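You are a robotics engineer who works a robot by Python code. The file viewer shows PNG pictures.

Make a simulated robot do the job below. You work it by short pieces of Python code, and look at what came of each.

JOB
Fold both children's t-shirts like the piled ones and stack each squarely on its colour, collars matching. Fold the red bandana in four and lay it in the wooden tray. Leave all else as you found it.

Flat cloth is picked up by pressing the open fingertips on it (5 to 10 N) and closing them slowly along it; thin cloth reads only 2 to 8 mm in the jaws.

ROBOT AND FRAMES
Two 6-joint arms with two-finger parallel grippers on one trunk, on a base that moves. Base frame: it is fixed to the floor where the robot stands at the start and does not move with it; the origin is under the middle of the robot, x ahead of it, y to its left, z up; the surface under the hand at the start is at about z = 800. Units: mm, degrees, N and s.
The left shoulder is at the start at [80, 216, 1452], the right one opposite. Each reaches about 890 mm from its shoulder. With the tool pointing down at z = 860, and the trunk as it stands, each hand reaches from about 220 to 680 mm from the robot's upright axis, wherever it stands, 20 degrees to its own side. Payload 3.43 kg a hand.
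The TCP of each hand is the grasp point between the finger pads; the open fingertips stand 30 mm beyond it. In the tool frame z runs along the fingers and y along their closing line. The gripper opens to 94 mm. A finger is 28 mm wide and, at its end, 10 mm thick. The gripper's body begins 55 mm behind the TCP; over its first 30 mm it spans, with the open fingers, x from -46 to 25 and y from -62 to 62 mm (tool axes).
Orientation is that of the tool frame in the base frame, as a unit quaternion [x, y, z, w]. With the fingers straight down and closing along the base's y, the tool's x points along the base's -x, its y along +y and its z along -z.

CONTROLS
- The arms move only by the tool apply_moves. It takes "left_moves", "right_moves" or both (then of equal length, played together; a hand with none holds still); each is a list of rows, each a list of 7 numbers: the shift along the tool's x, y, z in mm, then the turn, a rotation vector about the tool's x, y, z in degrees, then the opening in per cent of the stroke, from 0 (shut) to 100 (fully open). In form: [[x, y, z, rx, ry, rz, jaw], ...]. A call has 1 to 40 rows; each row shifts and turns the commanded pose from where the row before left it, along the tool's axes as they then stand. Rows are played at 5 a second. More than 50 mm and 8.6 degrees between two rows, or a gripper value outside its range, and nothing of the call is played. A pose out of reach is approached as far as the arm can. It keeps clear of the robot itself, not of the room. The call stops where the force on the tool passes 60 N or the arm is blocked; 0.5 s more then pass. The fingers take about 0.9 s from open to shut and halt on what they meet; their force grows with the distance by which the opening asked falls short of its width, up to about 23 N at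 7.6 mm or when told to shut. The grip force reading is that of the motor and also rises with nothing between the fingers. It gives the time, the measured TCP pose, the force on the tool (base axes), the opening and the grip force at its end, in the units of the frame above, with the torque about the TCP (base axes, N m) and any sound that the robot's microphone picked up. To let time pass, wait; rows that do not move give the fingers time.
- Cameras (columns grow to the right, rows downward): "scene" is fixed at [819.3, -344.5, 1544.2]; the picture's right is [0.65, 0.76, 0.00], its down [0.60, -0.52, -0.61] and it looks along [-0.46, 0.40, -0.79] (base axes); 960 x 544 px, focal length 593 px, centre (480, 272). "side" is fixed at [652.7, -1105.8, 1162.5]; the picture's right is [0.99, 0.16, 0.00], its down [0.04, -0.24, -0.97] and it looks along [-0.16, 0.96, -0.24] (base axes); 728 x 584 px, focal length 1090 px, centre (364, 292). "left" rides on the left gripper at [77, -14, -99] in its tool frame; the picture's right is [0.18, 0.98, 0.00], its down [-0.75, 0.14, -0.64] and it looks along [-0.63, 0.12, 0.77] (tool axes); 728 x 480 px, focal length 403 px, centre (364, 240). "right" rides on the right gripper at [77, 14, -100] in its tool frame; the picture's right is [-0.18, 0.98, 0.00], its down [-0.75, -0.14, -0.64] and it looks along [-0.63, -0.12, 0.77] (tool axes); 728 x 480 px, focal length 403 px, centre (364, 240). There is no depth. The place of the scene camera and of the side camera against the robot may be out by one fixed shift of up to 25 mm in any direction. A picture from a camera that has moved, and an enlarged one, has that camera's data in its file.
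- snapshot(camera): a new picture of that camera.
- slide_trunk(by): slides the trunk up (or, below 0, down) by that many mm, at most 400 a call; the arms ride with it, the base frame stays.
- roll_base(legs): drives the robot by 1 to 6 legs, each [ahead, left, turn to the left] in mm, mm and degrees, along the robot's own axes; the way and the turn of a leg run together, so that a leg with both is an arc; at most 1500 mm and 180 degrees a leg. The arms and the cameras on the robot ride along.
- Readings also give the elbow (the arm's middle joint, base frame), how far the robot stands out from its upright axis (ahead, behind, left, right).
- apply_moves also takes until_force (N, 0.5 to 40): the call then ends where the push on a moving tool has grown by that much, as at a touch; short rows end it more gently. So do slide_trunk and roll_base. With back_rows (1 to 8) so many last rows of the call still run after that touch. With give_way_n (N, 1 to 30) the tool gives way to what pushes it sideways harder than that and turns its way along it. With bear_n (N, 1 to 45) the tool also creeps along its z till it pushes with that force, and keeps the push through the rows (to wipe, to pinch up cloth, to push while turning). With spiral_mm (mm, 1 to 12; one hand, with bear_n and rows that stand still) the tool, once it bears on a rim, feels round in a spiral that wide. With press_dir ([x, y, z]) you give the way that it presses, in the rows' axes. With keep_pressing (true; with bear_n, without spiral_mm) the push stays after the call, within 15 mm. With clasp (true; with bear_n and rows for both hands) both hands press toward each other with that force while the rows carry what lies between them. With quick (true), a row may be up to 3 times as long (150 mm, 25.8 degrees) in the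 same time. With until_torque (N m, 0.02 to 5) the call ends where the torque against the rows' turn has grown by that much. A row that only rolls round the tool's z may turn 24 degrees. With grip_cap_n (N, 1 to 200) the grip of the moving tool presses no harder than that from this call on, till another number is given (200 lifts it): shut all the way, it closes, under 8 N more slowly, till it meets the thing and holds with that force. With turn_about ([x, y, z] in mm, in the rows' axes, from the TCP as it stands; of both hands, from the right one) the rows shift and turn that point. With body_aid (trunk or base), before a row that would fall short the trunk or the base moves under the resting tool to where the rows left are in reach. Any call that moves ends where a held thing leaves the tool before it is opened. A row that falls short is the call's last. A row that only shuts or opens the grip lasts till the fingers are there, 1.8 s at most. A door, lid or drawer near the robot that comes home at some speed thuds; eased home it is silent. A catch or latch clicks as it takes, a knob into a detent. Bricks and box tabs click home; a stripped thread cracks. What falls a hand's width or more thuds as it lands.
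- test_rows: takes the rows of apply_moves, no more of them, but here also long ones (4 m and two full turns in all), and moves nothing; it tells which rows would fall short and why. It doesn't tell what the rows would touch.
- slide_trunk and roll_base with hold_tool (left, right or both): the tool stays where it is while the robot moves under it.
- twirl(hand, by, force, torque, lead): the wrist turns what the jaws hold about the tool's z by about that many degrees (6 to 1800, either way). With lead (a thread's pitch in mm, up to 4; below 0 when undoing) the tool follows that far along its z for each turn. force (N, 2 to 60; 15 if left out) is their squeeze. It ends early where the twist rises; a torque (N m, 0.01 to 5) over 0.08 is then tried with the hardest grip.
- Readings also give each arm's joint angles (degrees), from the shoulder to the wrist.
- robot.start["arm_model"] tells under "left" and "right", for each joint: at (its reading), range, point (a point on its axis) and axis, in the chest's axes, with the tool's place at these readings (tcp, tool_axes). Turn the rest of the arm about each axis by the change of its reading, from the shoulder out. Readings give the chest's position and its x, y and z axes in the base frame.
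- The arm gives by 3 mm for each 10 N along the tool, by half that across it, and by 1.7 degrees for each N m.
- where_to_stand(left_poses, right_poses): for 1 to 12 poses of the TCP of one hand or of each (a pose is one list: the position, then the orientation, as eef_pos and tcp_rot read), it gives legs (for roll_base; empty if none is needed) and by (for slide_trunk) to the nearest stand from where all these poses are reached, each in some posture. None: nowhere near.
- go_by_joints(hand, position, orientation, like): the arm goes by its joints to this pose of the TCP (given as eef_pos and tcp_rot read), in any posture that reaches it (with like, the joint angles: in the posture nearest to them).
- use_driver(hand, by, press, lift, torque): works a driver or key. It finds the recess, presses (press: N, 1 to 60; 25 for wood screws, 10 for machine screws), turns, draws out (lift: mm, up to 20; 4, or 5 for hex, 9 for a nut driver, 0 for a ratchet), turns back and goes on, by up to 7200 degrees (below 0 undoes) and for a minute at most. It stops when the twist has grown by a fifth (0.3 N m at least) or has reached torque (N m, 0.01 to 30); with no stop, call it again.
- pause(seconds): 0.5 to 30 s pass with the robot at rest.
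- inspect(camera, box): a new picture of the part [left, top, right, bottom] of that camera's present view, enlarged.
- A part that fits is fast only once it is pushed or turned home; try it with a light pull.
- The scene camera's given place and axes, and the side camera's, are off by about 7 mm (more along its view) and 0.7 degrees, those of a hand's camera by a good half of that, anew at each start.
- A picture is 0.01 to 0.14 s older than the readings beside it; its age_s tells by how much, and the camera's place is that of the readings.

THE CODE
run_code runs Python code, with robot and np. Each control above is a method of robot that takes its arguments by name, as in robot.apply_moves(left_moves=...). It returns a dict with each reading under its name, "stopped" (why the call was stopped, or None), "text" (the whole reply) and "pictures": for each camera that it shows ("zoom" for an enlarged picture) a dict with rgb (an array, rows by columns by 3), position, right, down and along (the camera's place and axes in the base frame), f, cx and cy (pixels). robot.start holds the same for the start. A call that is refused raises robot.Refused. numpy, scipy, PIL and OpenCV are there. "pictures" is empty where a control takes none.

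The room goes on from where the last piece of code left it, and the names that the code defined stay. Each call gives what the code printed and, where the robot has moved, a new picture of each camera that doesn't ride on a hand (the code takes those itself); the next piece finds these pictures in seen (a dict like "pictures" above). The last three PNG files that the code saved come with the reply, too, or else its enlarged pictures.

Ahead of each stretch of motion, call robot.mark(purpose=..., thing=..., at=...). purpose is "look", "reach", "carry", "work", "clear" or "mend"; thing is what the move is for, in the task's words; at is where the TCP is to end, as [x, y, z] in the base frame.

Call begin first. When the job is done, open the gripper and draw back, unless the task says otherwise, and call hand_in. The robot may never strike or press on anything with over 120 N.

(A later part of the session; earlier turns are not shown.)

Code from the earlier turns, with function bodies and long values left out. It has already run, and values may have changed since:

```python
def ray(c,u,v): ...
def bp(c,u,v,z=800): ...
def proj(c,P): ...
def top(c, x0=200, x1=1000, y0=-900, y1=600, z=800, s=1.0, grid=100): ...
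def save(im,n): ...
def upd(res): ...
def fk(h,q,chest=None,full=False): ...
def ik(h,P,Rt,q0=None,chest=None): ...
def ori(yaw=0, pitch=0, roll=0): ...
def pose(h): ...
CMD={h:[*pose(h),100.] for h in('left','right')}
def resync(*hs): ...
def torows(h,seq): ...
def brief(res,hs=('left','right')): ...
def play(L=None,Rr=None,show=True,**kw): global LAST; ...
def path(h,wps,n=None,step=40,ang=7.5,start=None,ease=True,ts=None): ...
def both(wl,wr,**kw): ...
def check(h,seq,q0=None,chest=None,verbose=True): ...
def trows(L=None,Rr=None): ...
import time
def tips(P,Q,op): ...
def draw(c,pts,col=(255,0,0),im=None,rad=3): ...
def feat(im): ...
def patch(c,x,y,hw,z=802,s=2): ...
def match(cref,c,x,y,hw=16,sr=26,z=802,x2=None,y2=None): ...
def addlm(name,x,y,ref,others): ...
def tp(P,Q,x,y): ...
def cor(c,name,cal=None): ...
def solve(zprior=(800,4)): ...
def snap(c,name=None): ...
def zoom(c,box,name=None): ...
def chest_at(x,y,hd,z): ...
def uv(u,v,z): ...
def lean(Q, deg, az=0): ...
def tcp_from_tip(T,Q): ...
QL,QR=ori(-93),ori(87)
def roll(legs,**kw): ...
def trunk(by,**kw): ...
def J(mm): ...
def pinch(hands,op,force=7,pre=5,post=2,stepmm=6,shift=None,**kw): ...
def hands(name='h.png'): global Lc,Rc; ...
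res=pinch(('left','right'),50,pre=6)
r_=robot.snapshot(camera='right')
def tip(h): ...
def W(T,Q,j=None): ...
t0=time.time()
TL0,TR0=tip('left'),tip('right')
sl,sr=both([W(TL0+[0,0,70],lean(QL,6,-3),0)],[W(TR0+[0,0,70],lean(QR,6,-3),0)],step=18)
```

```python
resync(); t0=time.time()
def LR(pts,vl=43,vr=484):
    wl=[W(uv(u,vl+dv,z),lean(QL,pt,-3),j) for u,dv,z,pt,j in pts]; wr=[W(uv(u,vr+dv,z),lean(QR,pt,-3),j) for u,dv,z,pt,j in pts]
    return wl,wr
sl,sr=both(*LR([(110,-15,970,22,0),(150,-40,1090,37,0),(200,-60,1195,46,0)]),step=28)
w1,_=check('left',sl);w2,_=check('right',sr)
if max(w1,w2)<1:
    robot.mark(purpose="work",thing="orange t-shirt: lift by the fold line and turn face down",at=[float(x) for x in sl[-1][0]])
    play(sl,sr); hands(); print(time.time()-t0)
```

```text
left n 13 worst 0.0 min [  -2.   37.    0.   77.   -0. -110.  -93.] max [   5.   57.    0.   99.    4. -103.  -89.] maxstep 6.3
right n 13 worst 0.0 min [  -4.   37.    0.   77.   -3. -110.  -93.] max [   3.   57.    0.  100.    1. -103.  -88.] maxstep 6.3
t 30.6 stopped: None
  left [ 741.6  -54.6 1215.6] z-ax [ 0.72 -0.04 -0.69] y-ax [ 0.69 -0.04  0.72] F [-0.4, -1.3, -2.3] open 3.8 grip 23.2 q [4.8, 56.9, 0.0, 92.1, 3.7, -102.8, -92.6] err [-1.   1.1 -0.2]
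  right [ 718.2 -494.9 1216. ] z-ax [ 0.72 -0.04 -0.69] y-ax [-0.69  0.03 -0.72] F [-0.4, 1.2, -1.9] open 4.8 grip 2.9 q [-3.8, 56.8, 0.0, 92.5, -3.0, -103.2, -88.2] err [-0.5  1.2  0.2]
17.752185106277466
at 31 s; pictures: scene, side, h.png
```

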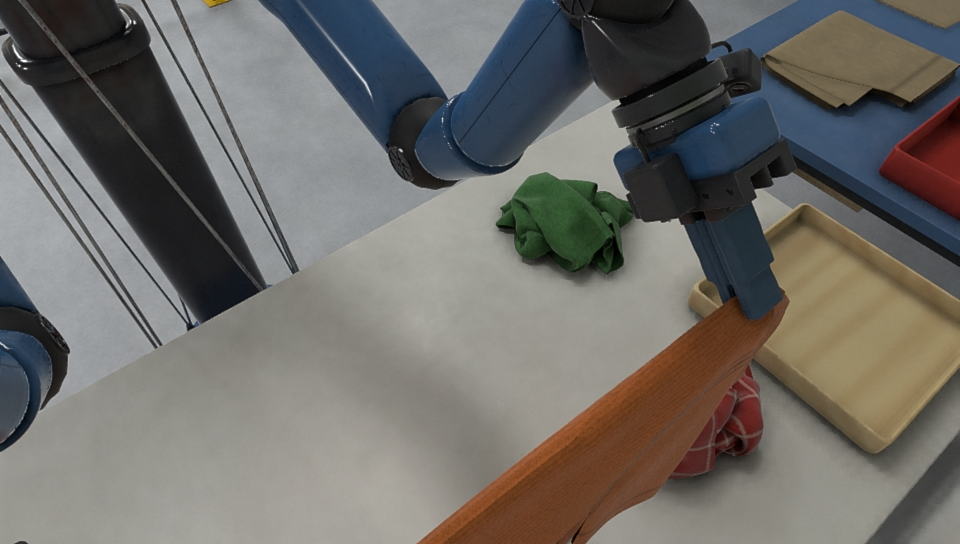

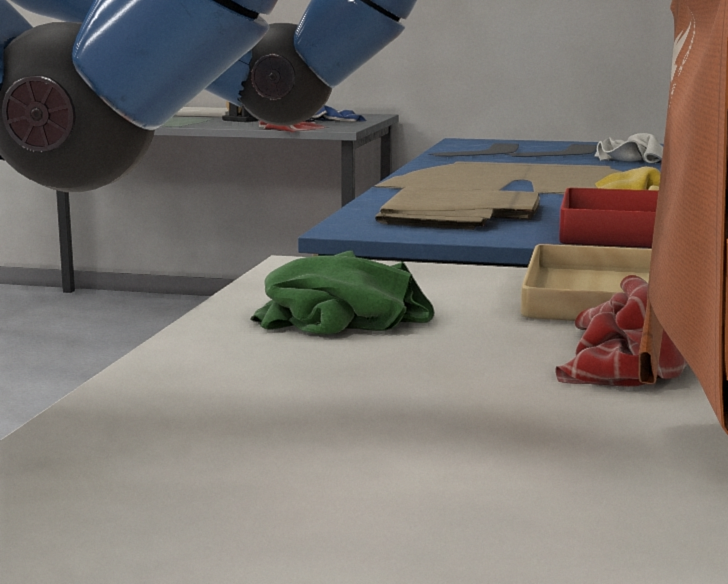

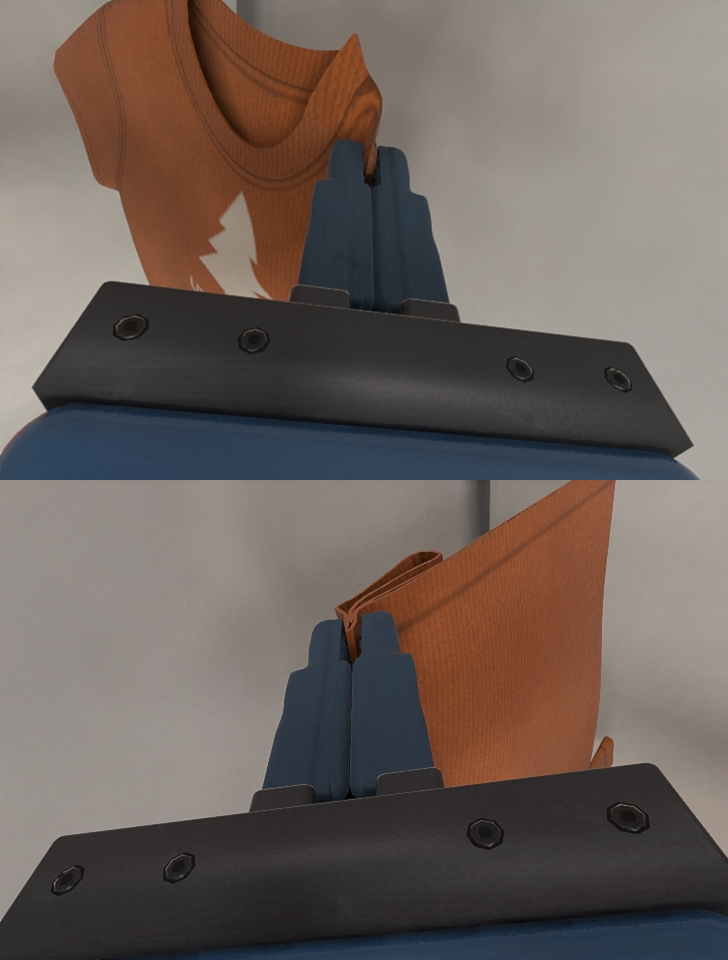

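```python
resync(); t0=time.time()
sl,sr=both(*LR([(150,-60,1160,46,0),(0,-60,1017,45,0),(-140,-60,886,42,0),(-215,-60,824,40,0)]),step=26)
w1,q1=check('left',sl);w2,q2=check('right',sr); t=trows(sl,sr)
print(min(fk('left',q,full=True)[2][3][2] for q in q1))
if max(w1,w2)<1 and 'every row' in t['text']:
    robot.mark(purpose="work",thing="orange t-shirt: lay face down, first side folded",at=[float(x) for x in sl[-1][0]])
    play(sl,sr); hands(); print(time.time()-t0)
    save(top(snap('scene'),200,900,-650,50,z=803,s=1.4),'t.png')
```

```text
left n 22 worst 0.0 min [   5.  -37.    0.   94.    4. -109. -111.] max [ 20.  56.   0. 143.  14. -67. -93.] maxstep 5.5
right n 22 worst 0.0 min [ -16.  -38.    0.   95.  -11. -109.  -88.] max [ -4.  55.   0. 144.  -3. -66. -73.] maxstep 5.5
left hand would fall short: row 21, 22 (row 21: the arm would meet the robot's body; short by 20.0 mm and 0.0 degrees; no clear posture reaches the last pose from here; it does with the base 71.0 mm ahead and 71.0 to the left; it does with the tool turned by [1.0, 15.0, 0.0] degrees about the base axes; with body_aid the robot looks for a place from which the rows are in reach)
907.6058851140762
at 33 s; pictures: scene, side
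```

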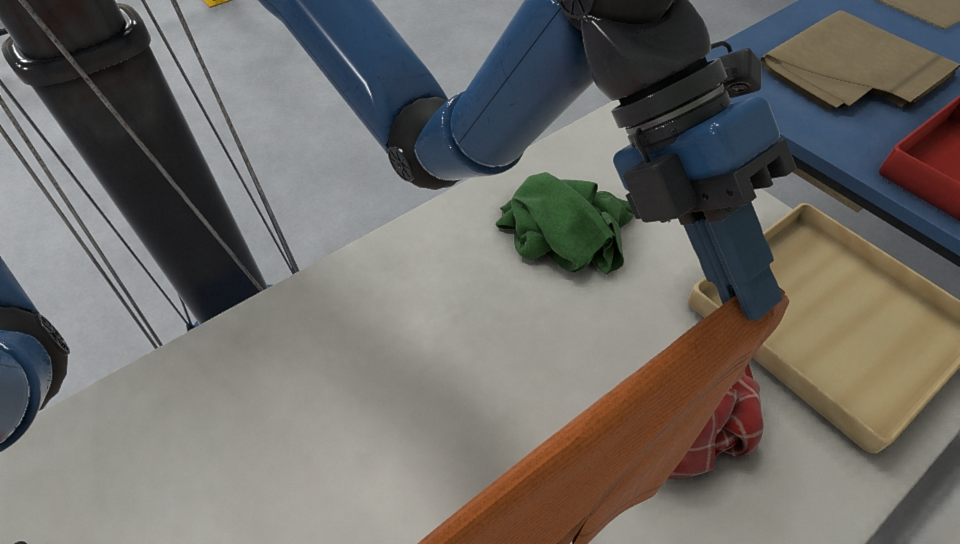

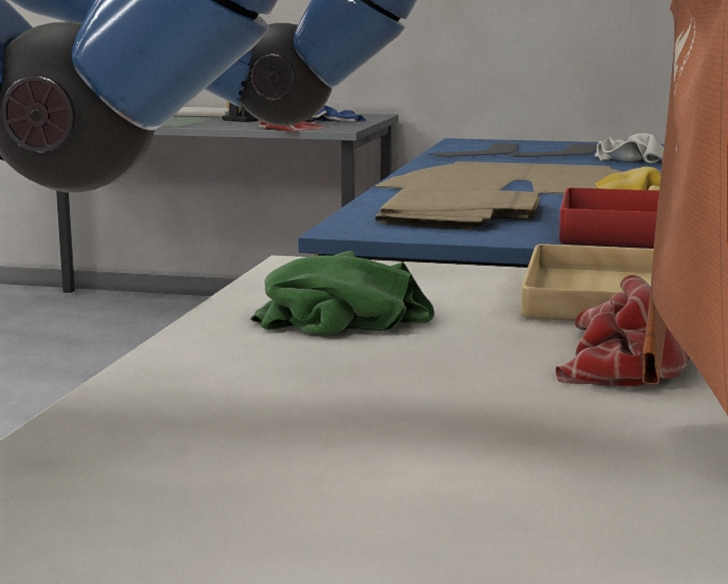

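```python
resync(); t0=time.time()
sl,sr=both(*LR([(160,-60,1165,46,0),(10,-60,1020,44,0),(-130,-60,886,38,0),(-200,-60,822,33,0)]),step=26)
w1,q1=check('left',sl);w2,q2=check('right',sr); t=trows(sl,sr)
if max(w1,w2)<1 and 'every row' in t['text']:
    robot.mark(purpose="work",thing="orange t-shirt: lay face down, first side folded",at=[float(x) for x in sl[-1][0]])
    play(sl,sr); hands(); print(time.time()-t0)
    save(top(snap('scene'),200,900,-650,50,z=803,s=1.4),'t.png')
```

```text
left n 21 worst 0.0 min [   5.  -29.    0.   94.    4. -109. -105.] max [ 15.  55.   0. 142.   8. -80. -93.] maxstep 5.5
right n 21 worst 0.0 min [ -12.  -30.    0.   95.   -7. -109.  -88.] max [ -4.  55.   0. 142.  -3. -79. -78.] maxstep 5.5
every row is in reach
t 37.6 stopped: None
  left [347.6 -36.2 848. ] z-ax [ 0.54 -0.03 -0.84] y-ax [ 0.84 -0.04  0.54] F [0.8, -0.9, -0.8] open 3.8 grip 23.0 q [14.7, -29.0, 0.0, 140.8, 8.1, -79.7, -103.9] err [-0.8 -1.8  0.8]
  right [ 324.  -473.9  847.3] z-ax [ 0.55 -0.03 -0.84] y-ax [-0.84  0.05 -0.55] F [0.7, -0.4, -0.9] open 4.8 grip 3.1 q [-12.6, -29.8, 0.0, 140.9, -7.2, -78.8, -77.9] err [-0.5  0.8  0.1]
23.271730184555054
at 38 s; pictures: scene, side, h.png, t.png
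```

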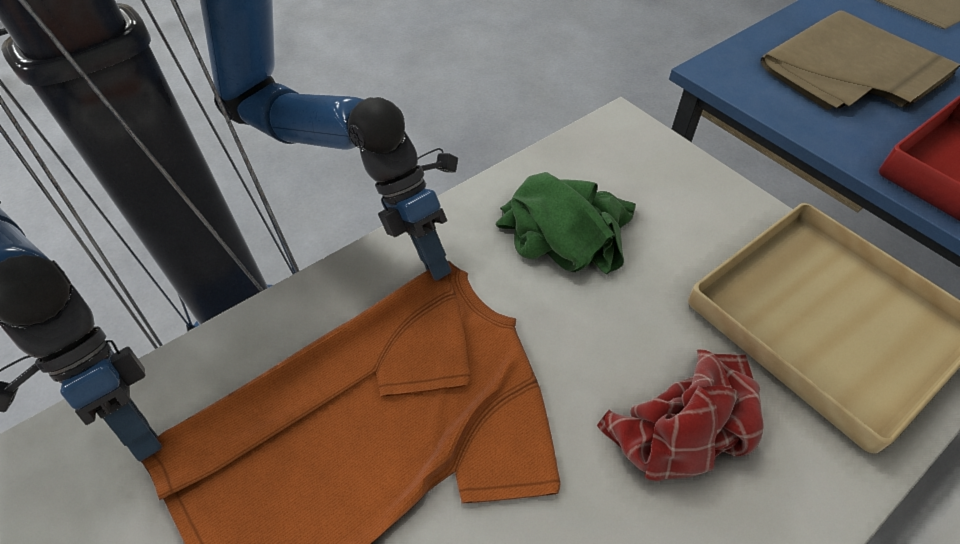

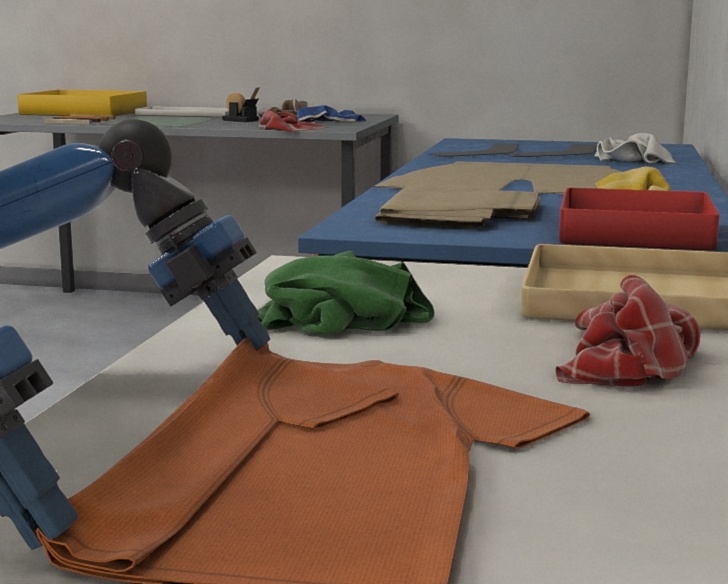

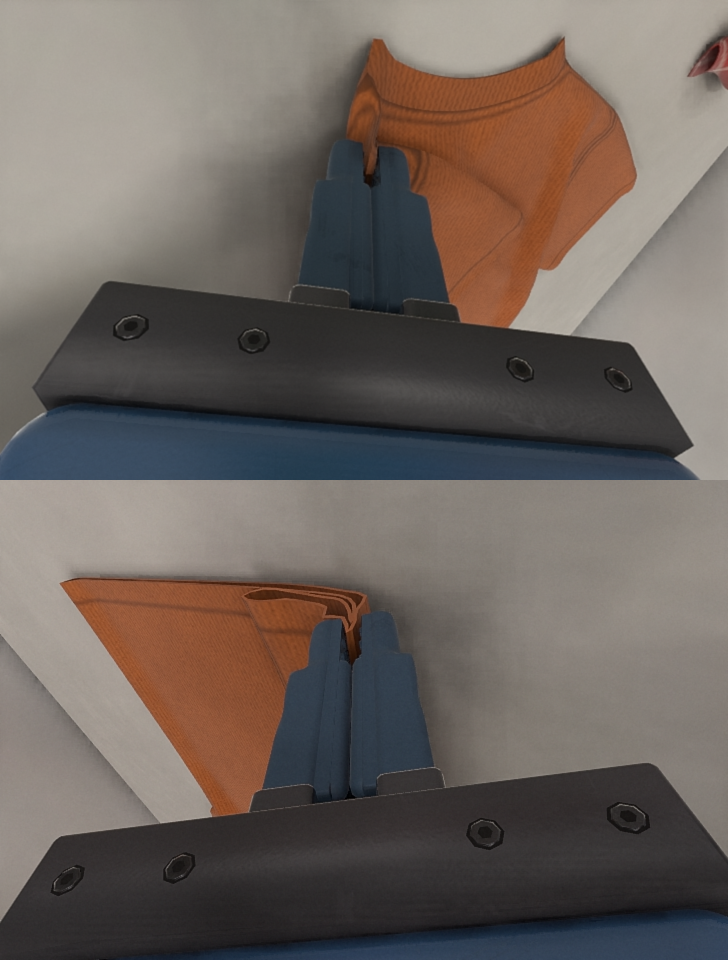

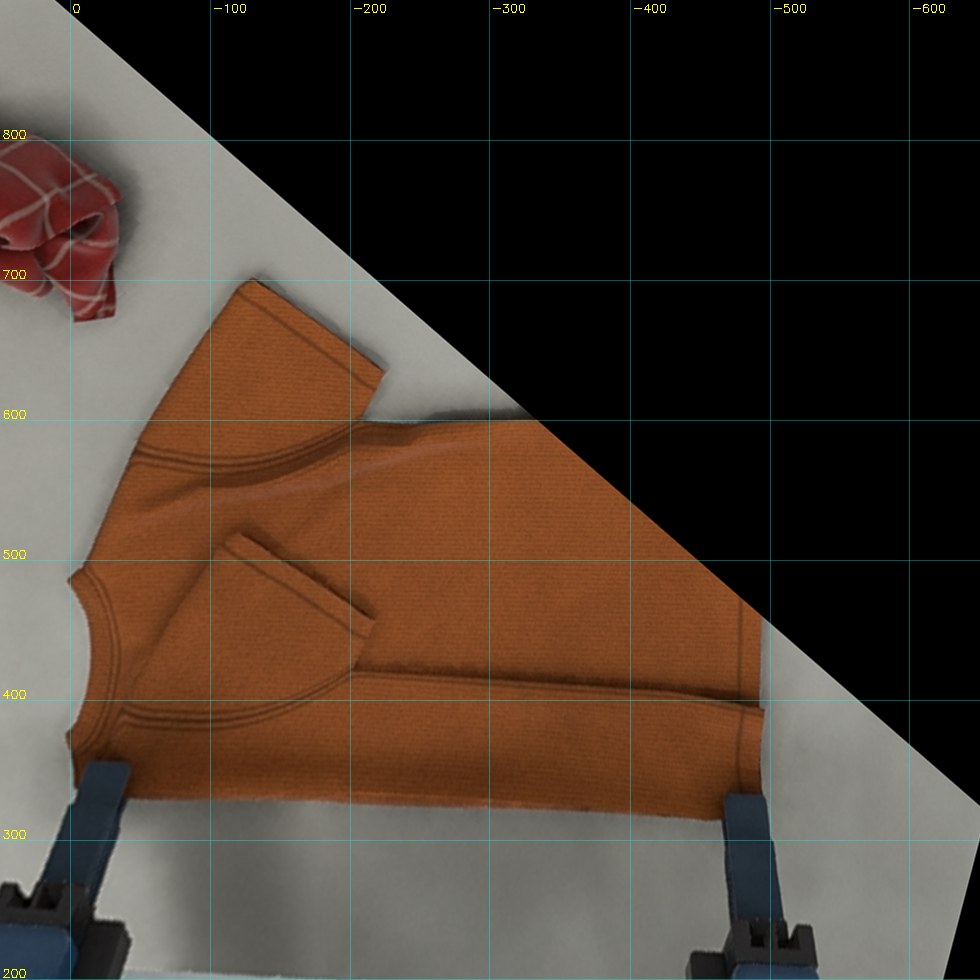

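```python
resync(); t0=time.time()
sl,sr=both(*LR([(-232,-60,815,30,0)]),step=12)
t=trows(sl,sr)
if 'every row' in t['text']:
    play(sl,sr); hands(); print(time.time()-t0)
    save(top(snap('scene'),200,900,-650,50,z=803,s=1.4),'t.png')
```

```text
left hand would fall short: row 3 (row 3: the arm would meet the robot's body; short by 10.0 mm and 1.0 degrees; no clear posture reaches the last pose from here; it does with the base 0.0 mm ahead and 100.0 to the left; it does with the tool turned by [1.0, 15.0, 0.0] degrees about the base axes; with body_aid the robot looks for a place from which the rows are in reach)
at 38 s; pictures: scene, side
```

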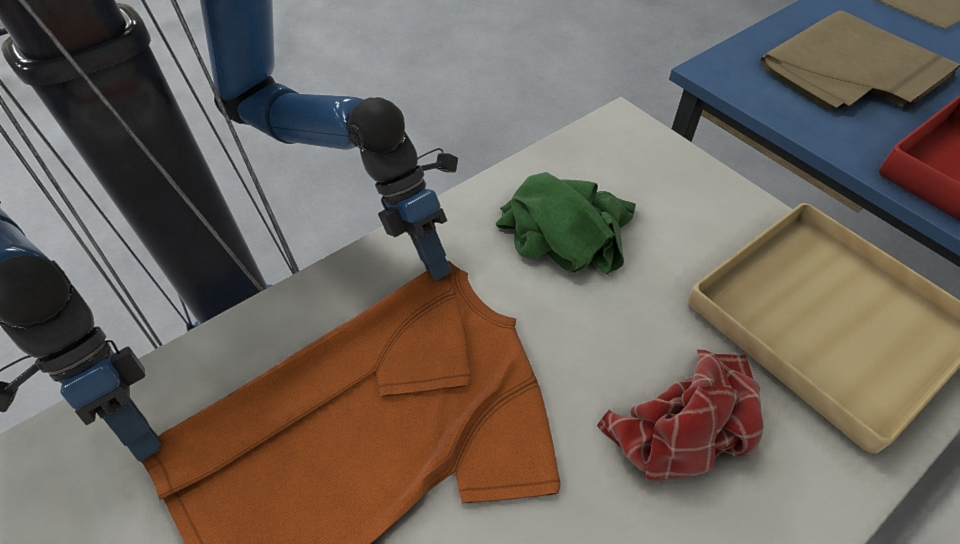

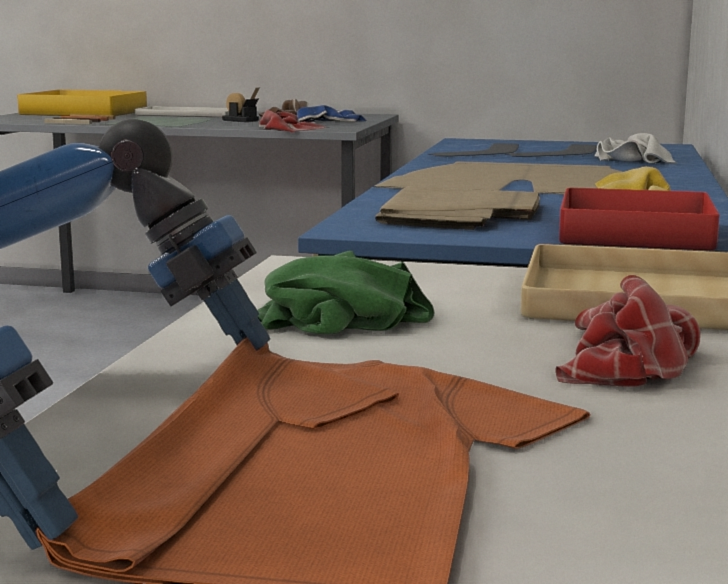

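```python
resync(); t0=time.time()
sl,sr=both(*LR([(-228,-60,814,25,0)]),step=12)
t=trows(sl,sr)
if 'every row' in t['text']:
    play(sl,sr); hands(); print(time.time()-t0)
    save(top(snap('scene'),200,900,-650,50,z=803,s=1.4),'t.png')
```

```text
every row is in reach
t 38.7 stopped: None
  left [324.5 -33.4 841.8] z-ax [ 0.42 -0.02 -0.91] y-ax [ 0.91 -0.04  0.42] F [2.4, 0.2, -0.3] open 3.8 grip 22.9 q [15.3, -28.1, 0.0, 141.7, 6.6, -89.4, -103.9] err [ 0.4 -0.4  0.6]
  right [ 300.7 -473.3  841.2] z-ax [ 0.42 -0.02 -0.91] y-ax [-0.91  0.05 -0.42] F [-0.6, 0.4, -1.2] open 4.8 grip 2.9 q [-12.1, -28.8, 0.0, 142.0, -5.1, -89.0, -78.7] err [0.5 0.1 0. ]
7.223716497421265
at 39 s; pictures: scene, side, h.png, t.png
```

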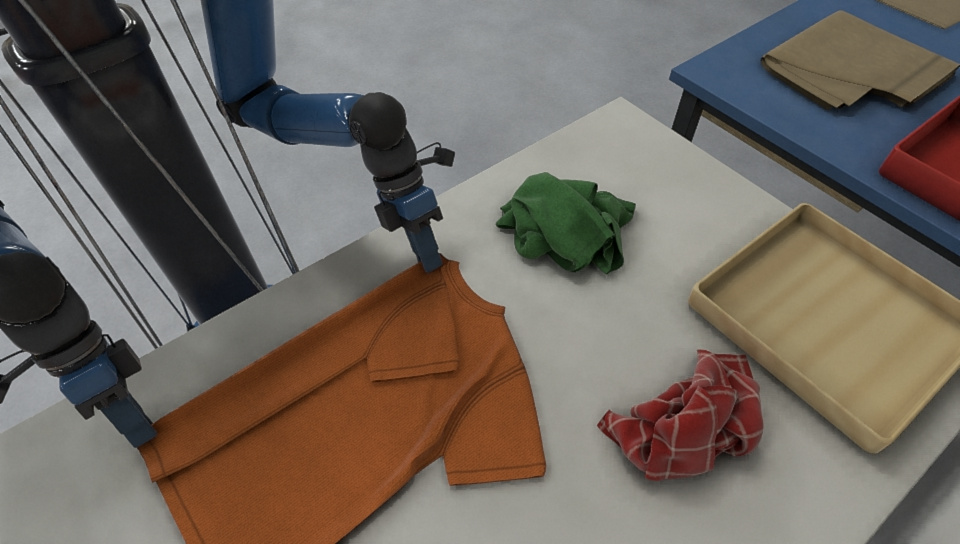

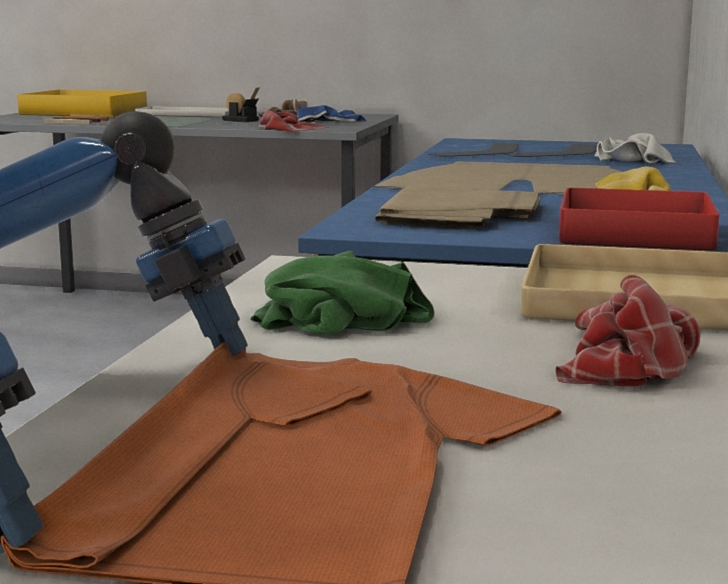

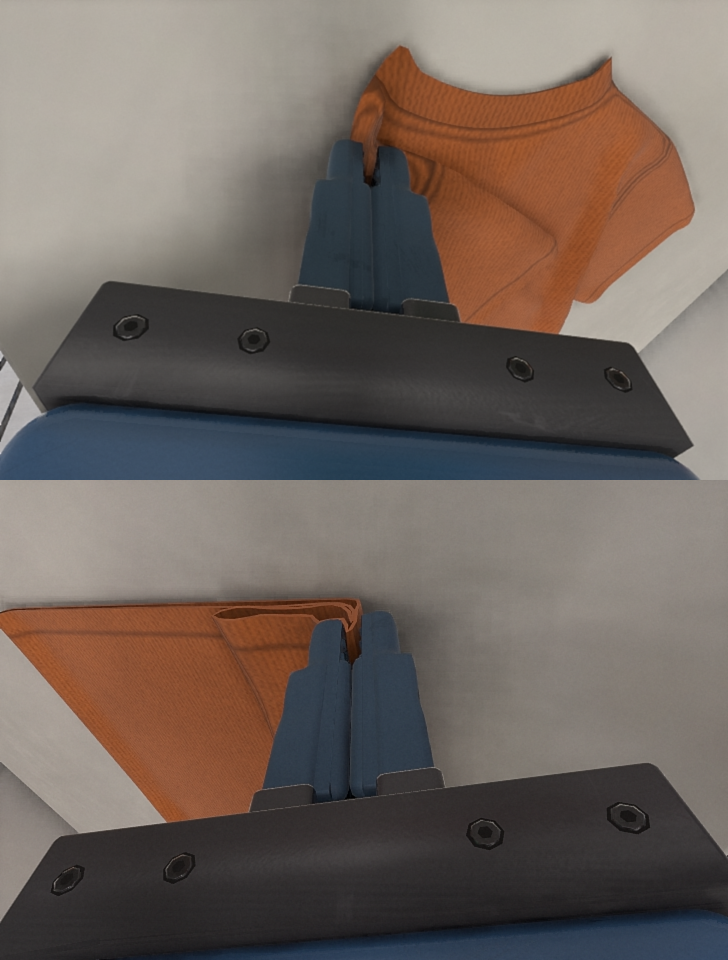

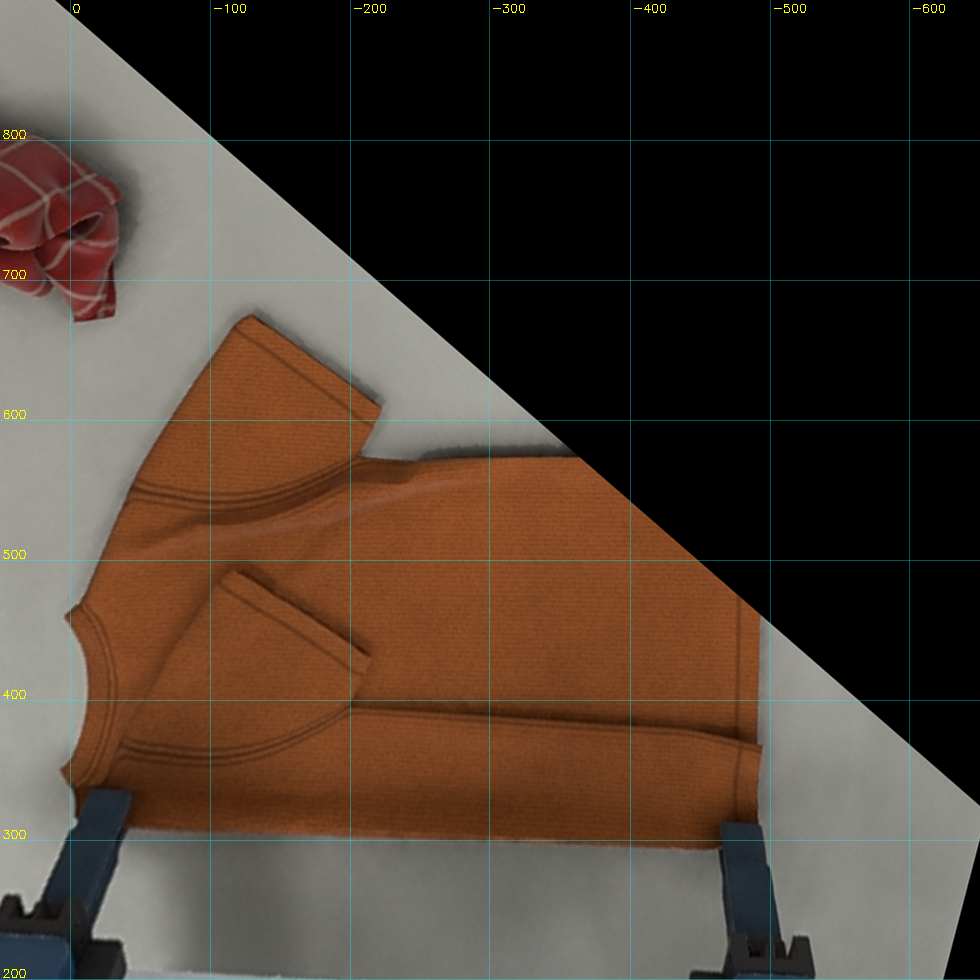

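```python
resync(); t0=time.time()
robot.mark(purpose="clear",thing="orange t-shirt",at=[float(x) for x in uv(-200,-17,900)])
def hold(h,js): return [(CMD[h][0],CMD[h][1],j) for j in js]
wl,wr=LR([(-228,-60,845,27,J(26)),(-150,-55,905,24,J(40)),(20,-30,920,8,J(40))])
wl[-1]=W([590,-95,920],lean(QL,8,-3),J(40)); wr[-1]=W([530,-488,920],lean(QR,8,-3),J(40))
st={h:[CMD[h][0],CMD[h][1],J(24)] for h in CMD}
n=max(len(path('left',wl,start=st['left'],step=32)),len(path('right',wr,start=st['right'],step=32)))
sl=hold('left',[J(24)]*2)+path('left',wl,start=st['left'],n=n); sr=hold('right',[J(24)]*2)+path('right',wr,start=st['right'],n=n)
t=trows(sl,sr)
if 'every row' in t['text']:
    play(sl,sr); hands(); print(time.time()-t0)
    save(top(snap('scene'),200,900,-650,50,z=803,s=1.4),'t.png')
```

```text
left hand would fall short: row 4, 5, 9, 10, 11, 12, 13 (row 4: joint 3 at its end (1 is at the shoulder); short by 4.0 mm and 0.0 degrees; the last pose is in reach with the trunk moved by 50.0 mm; with body_aid the robot looks for a place from which the rows are in reach)
right hand would fall short: row 4, 5, 10, 11, 12, 13, 14 (row 4: joint 3 at its end (1 is at the shoulder); short by 4.0 mm and 0.0 degrees; the last pose is in reach with the trunk moved by 100.0 mm; with body_aid the robot looks for a place from which the rows are in reach)
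at 39 s; pictures: scene, side
```

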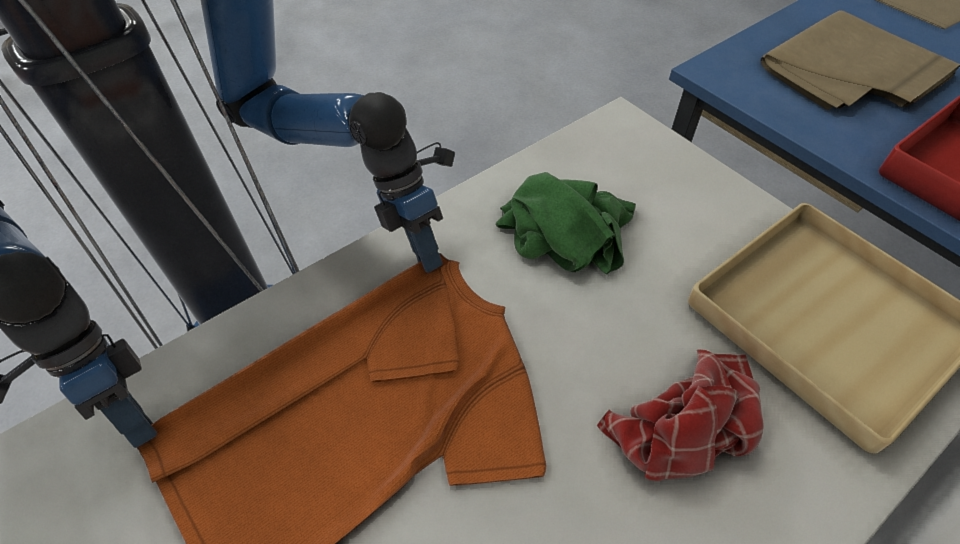

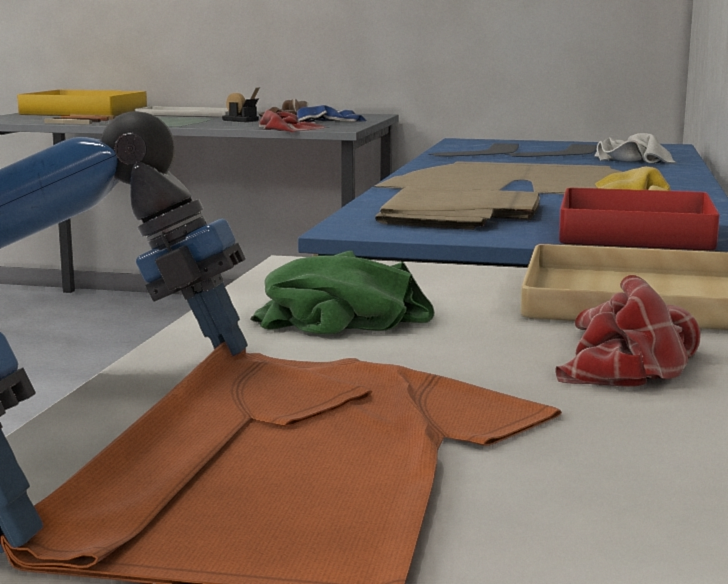

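```python
resync(); t0=time.time()
play(hold('left',[J(24)]*2),hold('right',[J(24)]*2))
trunk(70)
hands(); print(time.time()-t0)
save(top(snap('scene'),200,900,-650,50,z=803,s=1.4),'t.png')
```

```text
t 39.9 stopped: None
  left [324.3 -33.1 841.3] z-ax [ 0.42 -0.02 -0.91] y-ax [ 0.91 -0.05  0.42] F [2.1, 0.5, -0.4] open 24.0 grip 0.2 q [15.4, -28.2, 0.0, 141.6, 6.6, -89.4, -104.0] err [-0.2  0.3 -0.5]
  right [ 300.8 -473.3  840.9] z-ax [ 0.42 -0.02 -0.91] y-ax [-0.91  0.05 -0.42] F [-0.7, 0.3, -1.3] open 24.0 grip 0.0 q [-12.1, -28.7, 0.0, 141.9, -5.1, -89.0, -78.7] err [ 0.1  0.  -0.3]
None [-16.6, -275.7, 1341.7] [324.2, -33.2, 910.8] [300.0, -473.6, 910.4]
10.813430309295654
at 41 s; pictures: scene, side, h.png, t.png
```

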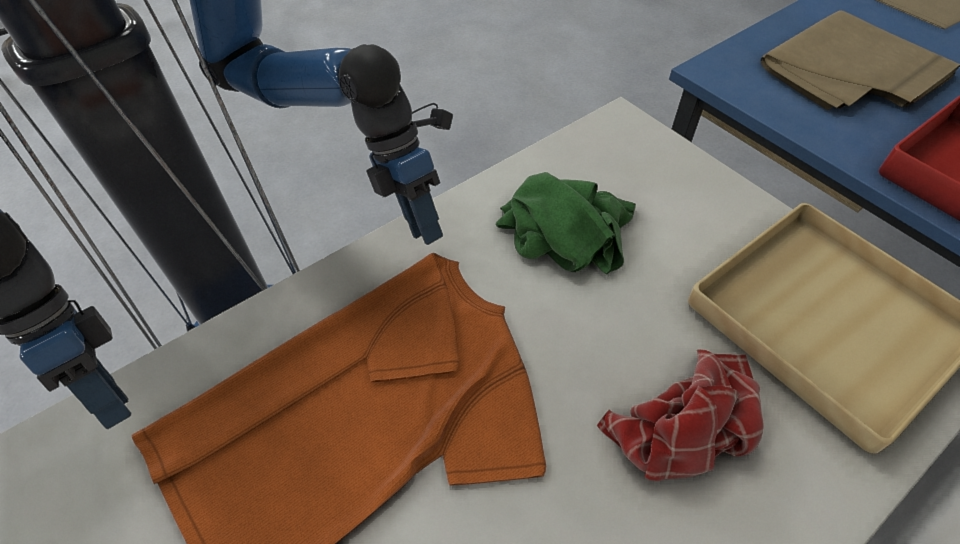

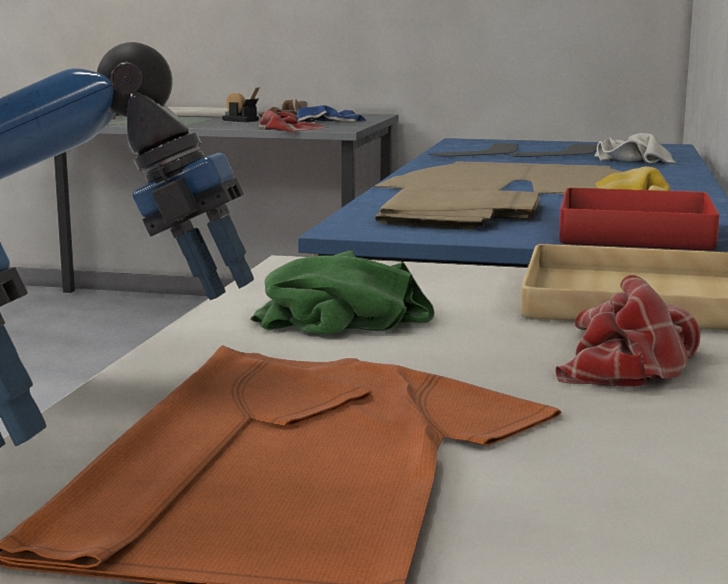

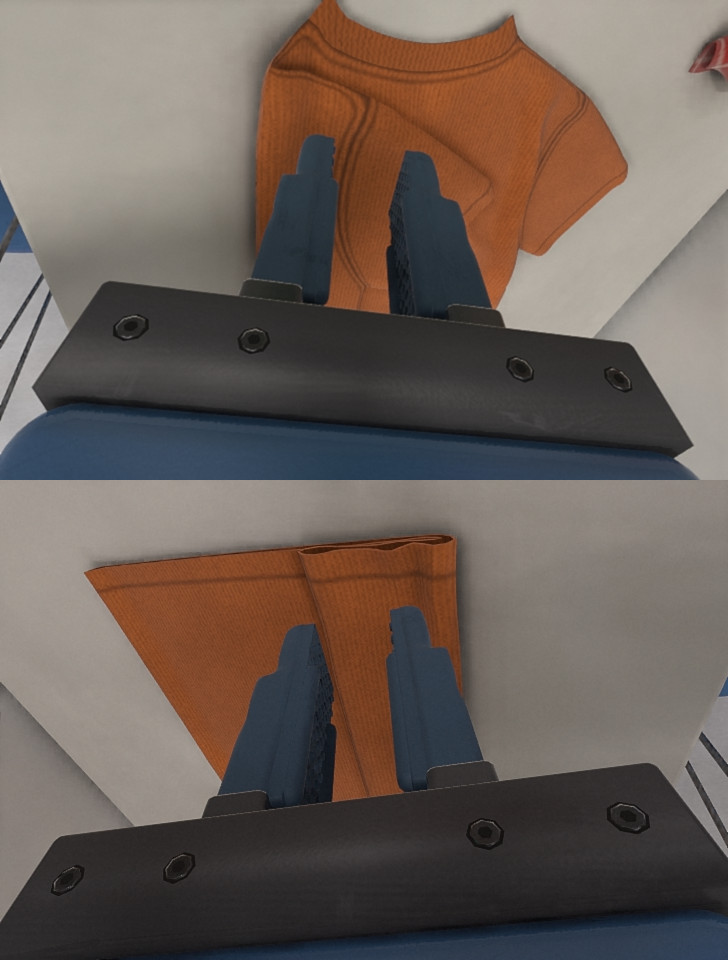

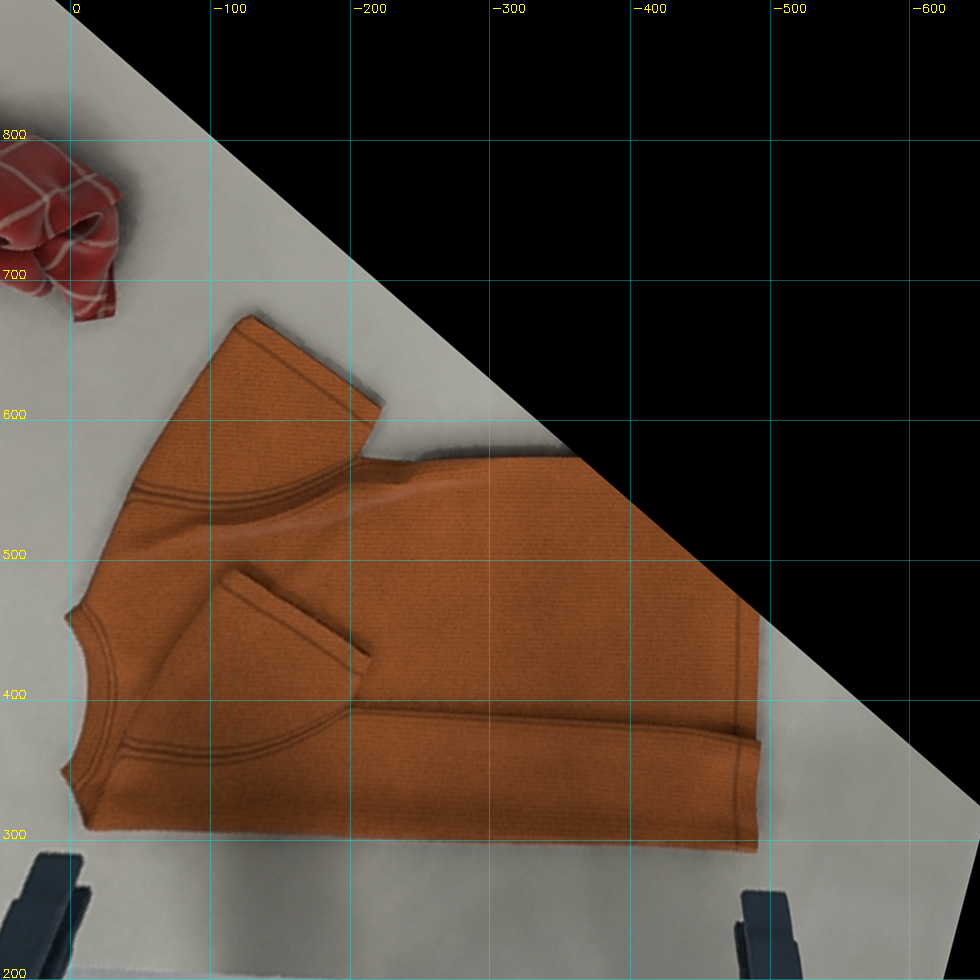

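```python
resync(); t0=time.time()
hc=bp(Rc,85,92,804); print('hem corner',hc, 'near',bp(Rc,456,58,806), 'sleeve',bp(Lc,627,166,804))
QL,QR=ori(-92),ori(88)
gl=np.array([646,-136,806.]); gr=np.array([hc[0]-7-22,hc[1]+16,806.])
robot.mark(purpose="reach",thing="orange t-shirt: far sleeve and hem corner",at=[float(x) for x in gl+[0,0,30]])
sl,sr=both([W([480,-80,885],lean(QL,12,-3),J(44)),W(gl+[-15,3,45],lean(QL,2,-3),J(44)),W(gl+[0,0,22],QL,J(44))],[W([430,-478,885],lean(QR,15,-3),J(44)),W(gr+[-10,0,45],lean(QR,3,-3),J(44)),W(gr+[0,0,22],QR,J(44))],step=36)
check('left',sl);check('right',sr);t=trows(sl,sr)
if 'every row' in t['text']:
    play(sl,sr); hands()
    save(np.vstack([draw(Lc,tips(gl+[0,0,27],QL,44)),draw(Rc,tips(gr+[0,0,27],QR,44))]),'h.png')
```

```text
hem corner [ 584.13214894 -488.83483637  804.        ] near [ 295.23783564 -484.92650826  806.        ] sleeve [ 672.2100152  -122.41518483  804.        ]
left n 11 worst 0.0 min [  -4.  -25.    0.   54.   -0. -109. -102.] max [ 13.  39.   0. 140.   5. -92. -85.] maxstep 13.2
right n 11 worst 0.0 min [ -11.  -26.    0.   78.   -5. -109.  -85.] max [ -5.  25.   0. 141.   0. -91. -80.] maxstep 8.9
every row is in reach
t 44.0 stopped: None
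  left [ 645.8 -135.5  859.2] z-ax [ 0.  0. -1.] y-ax [ 1.   -0.03 -0.  ] F [0.8, -0.7, -0.8] open 44.2 grip 0.1 q [-4.3, 39.0, 0.0, 54.3, -0.2, -93.3, -84.6] err [-0.2  0.5  1.2]
  right [ 555.1 -472.4  859.8] z-ax [ 0.  0. -1.] y-ax [-1.    0.04 -0.  ] F [-0.7, -1.7, -0.6] open 43.8 grip 0.0 q [-5.4, 24.6, 0.0, 78.7, 0.2, -103.1, -85.4] err [-0.   0.4  1.8]
at 44 s; pictures: scene, side, h.png
```

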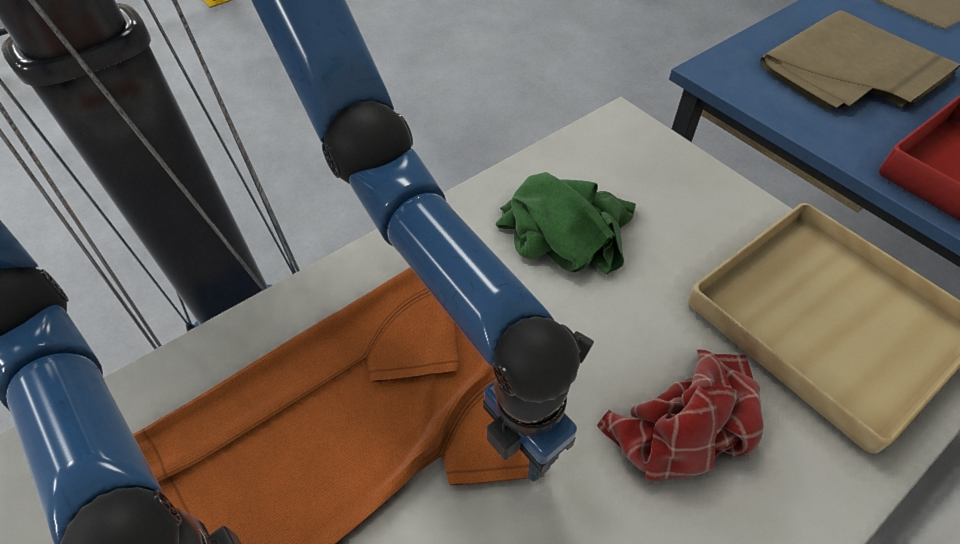

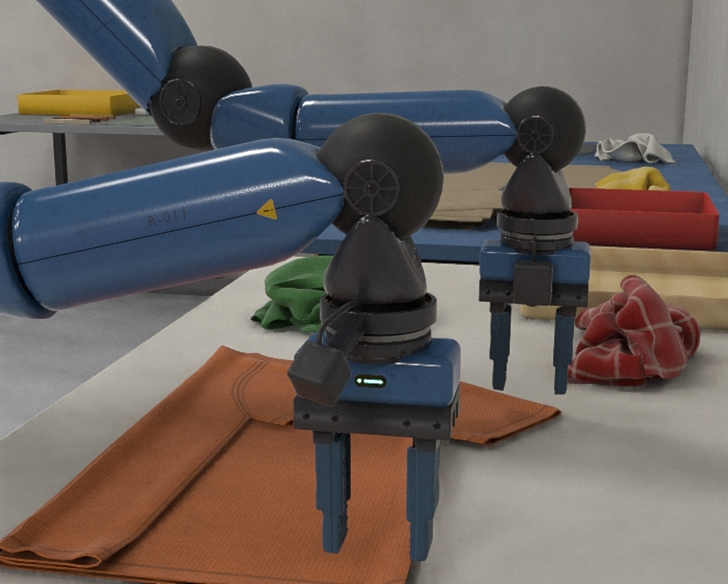

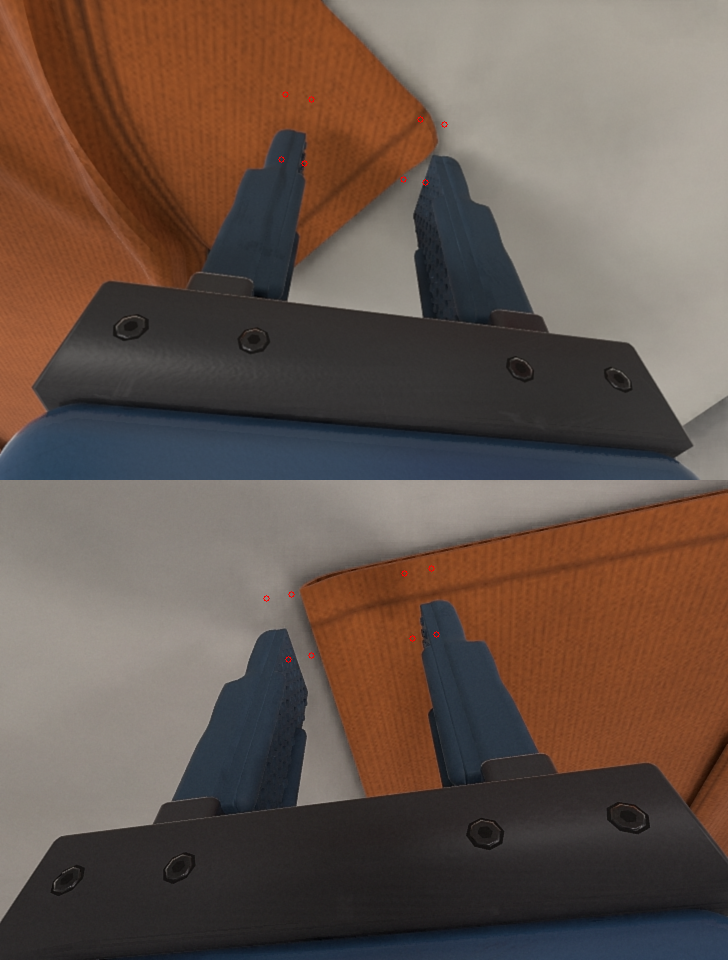

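```python
resync(); t0=time.time()
print(bp(Rc,301,107,806),bp(Rc,340,230,806))
gl=np.array([642,-132,807.]); gr=np.array([543,-473,808.])
play(*both([W(gl,QL,J(44))],[W(gr,QR,J(44))],step=12),show=False)
def pinch(hands_,op,force=7,pre=4,post=2,stepmm=6,shift=None,**kw):
    js=[J(op)]*pre+[J(x) for x in np.arange(op-stepmm,13,-stepmm)]+[0]*(1+post)
    seq={h:[(CMD[h][0],CMD[h][1],j) for j in js] for h in hands_}
    if shift is not None:
        for h in hands_:
            if h in shift: seq[h]=[(CMD[h][0]+np.array(shift[h])*(1-j/J(op)),CMD[h][1],j) for j in js]
    res=play(seq.get('left'),seq.get('right'),bear_n=force,**kw)
    for h in hands_: CMD[h][0]=CMD[h][0]+CMD[h][1].apply([0,0,0.6*force])
    return res
res=pinch(('left','right'),44)
hands(); print(time.time()-t0)
save(top(snap('scene'),200,900,-650,50,z=803,s=1.4),'t.png')
a=zoom('right',[270,80,450,200]); b=zoom('left',[280,90,460,210]); save(np.vstack([b['rgb'],a['rgb']]),'z.png')
```

```text
[ 571.21263481 -490.43270081  806.        ] [ 572.31312748 -429.63979088  806.        ]
t 54.6 stopped: None
  left [ 642.8 -132.1  833.5] z-ax [ 0.01  0.   -1.  ] y-ax [ 1.   -0.03  0.01] F [-1.9, 1.7, 6.6] open 4.2 grip 5.6 q [-3.9, 38.8, 0.0, 49.7, -0.1, -88.3, -85.2] err [ 0.8 -0.1 -3.5]
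  right [ 543.6 -472.8  832.3] z-ax [ 0.  0. -1.] y-ax [-1.    0.03 -0.  ] F [-1.3, -0.4, 7.2] open 4.8 grip 6.5 q [-5.4, 22.4, 0.0, 77.0, 0.1, -99.3, -85.7] err [ 0.6  0.2 -5.7]
42.63171434402466
at 55 s; pictures: scene, side, h.png, t.png, z.png
```

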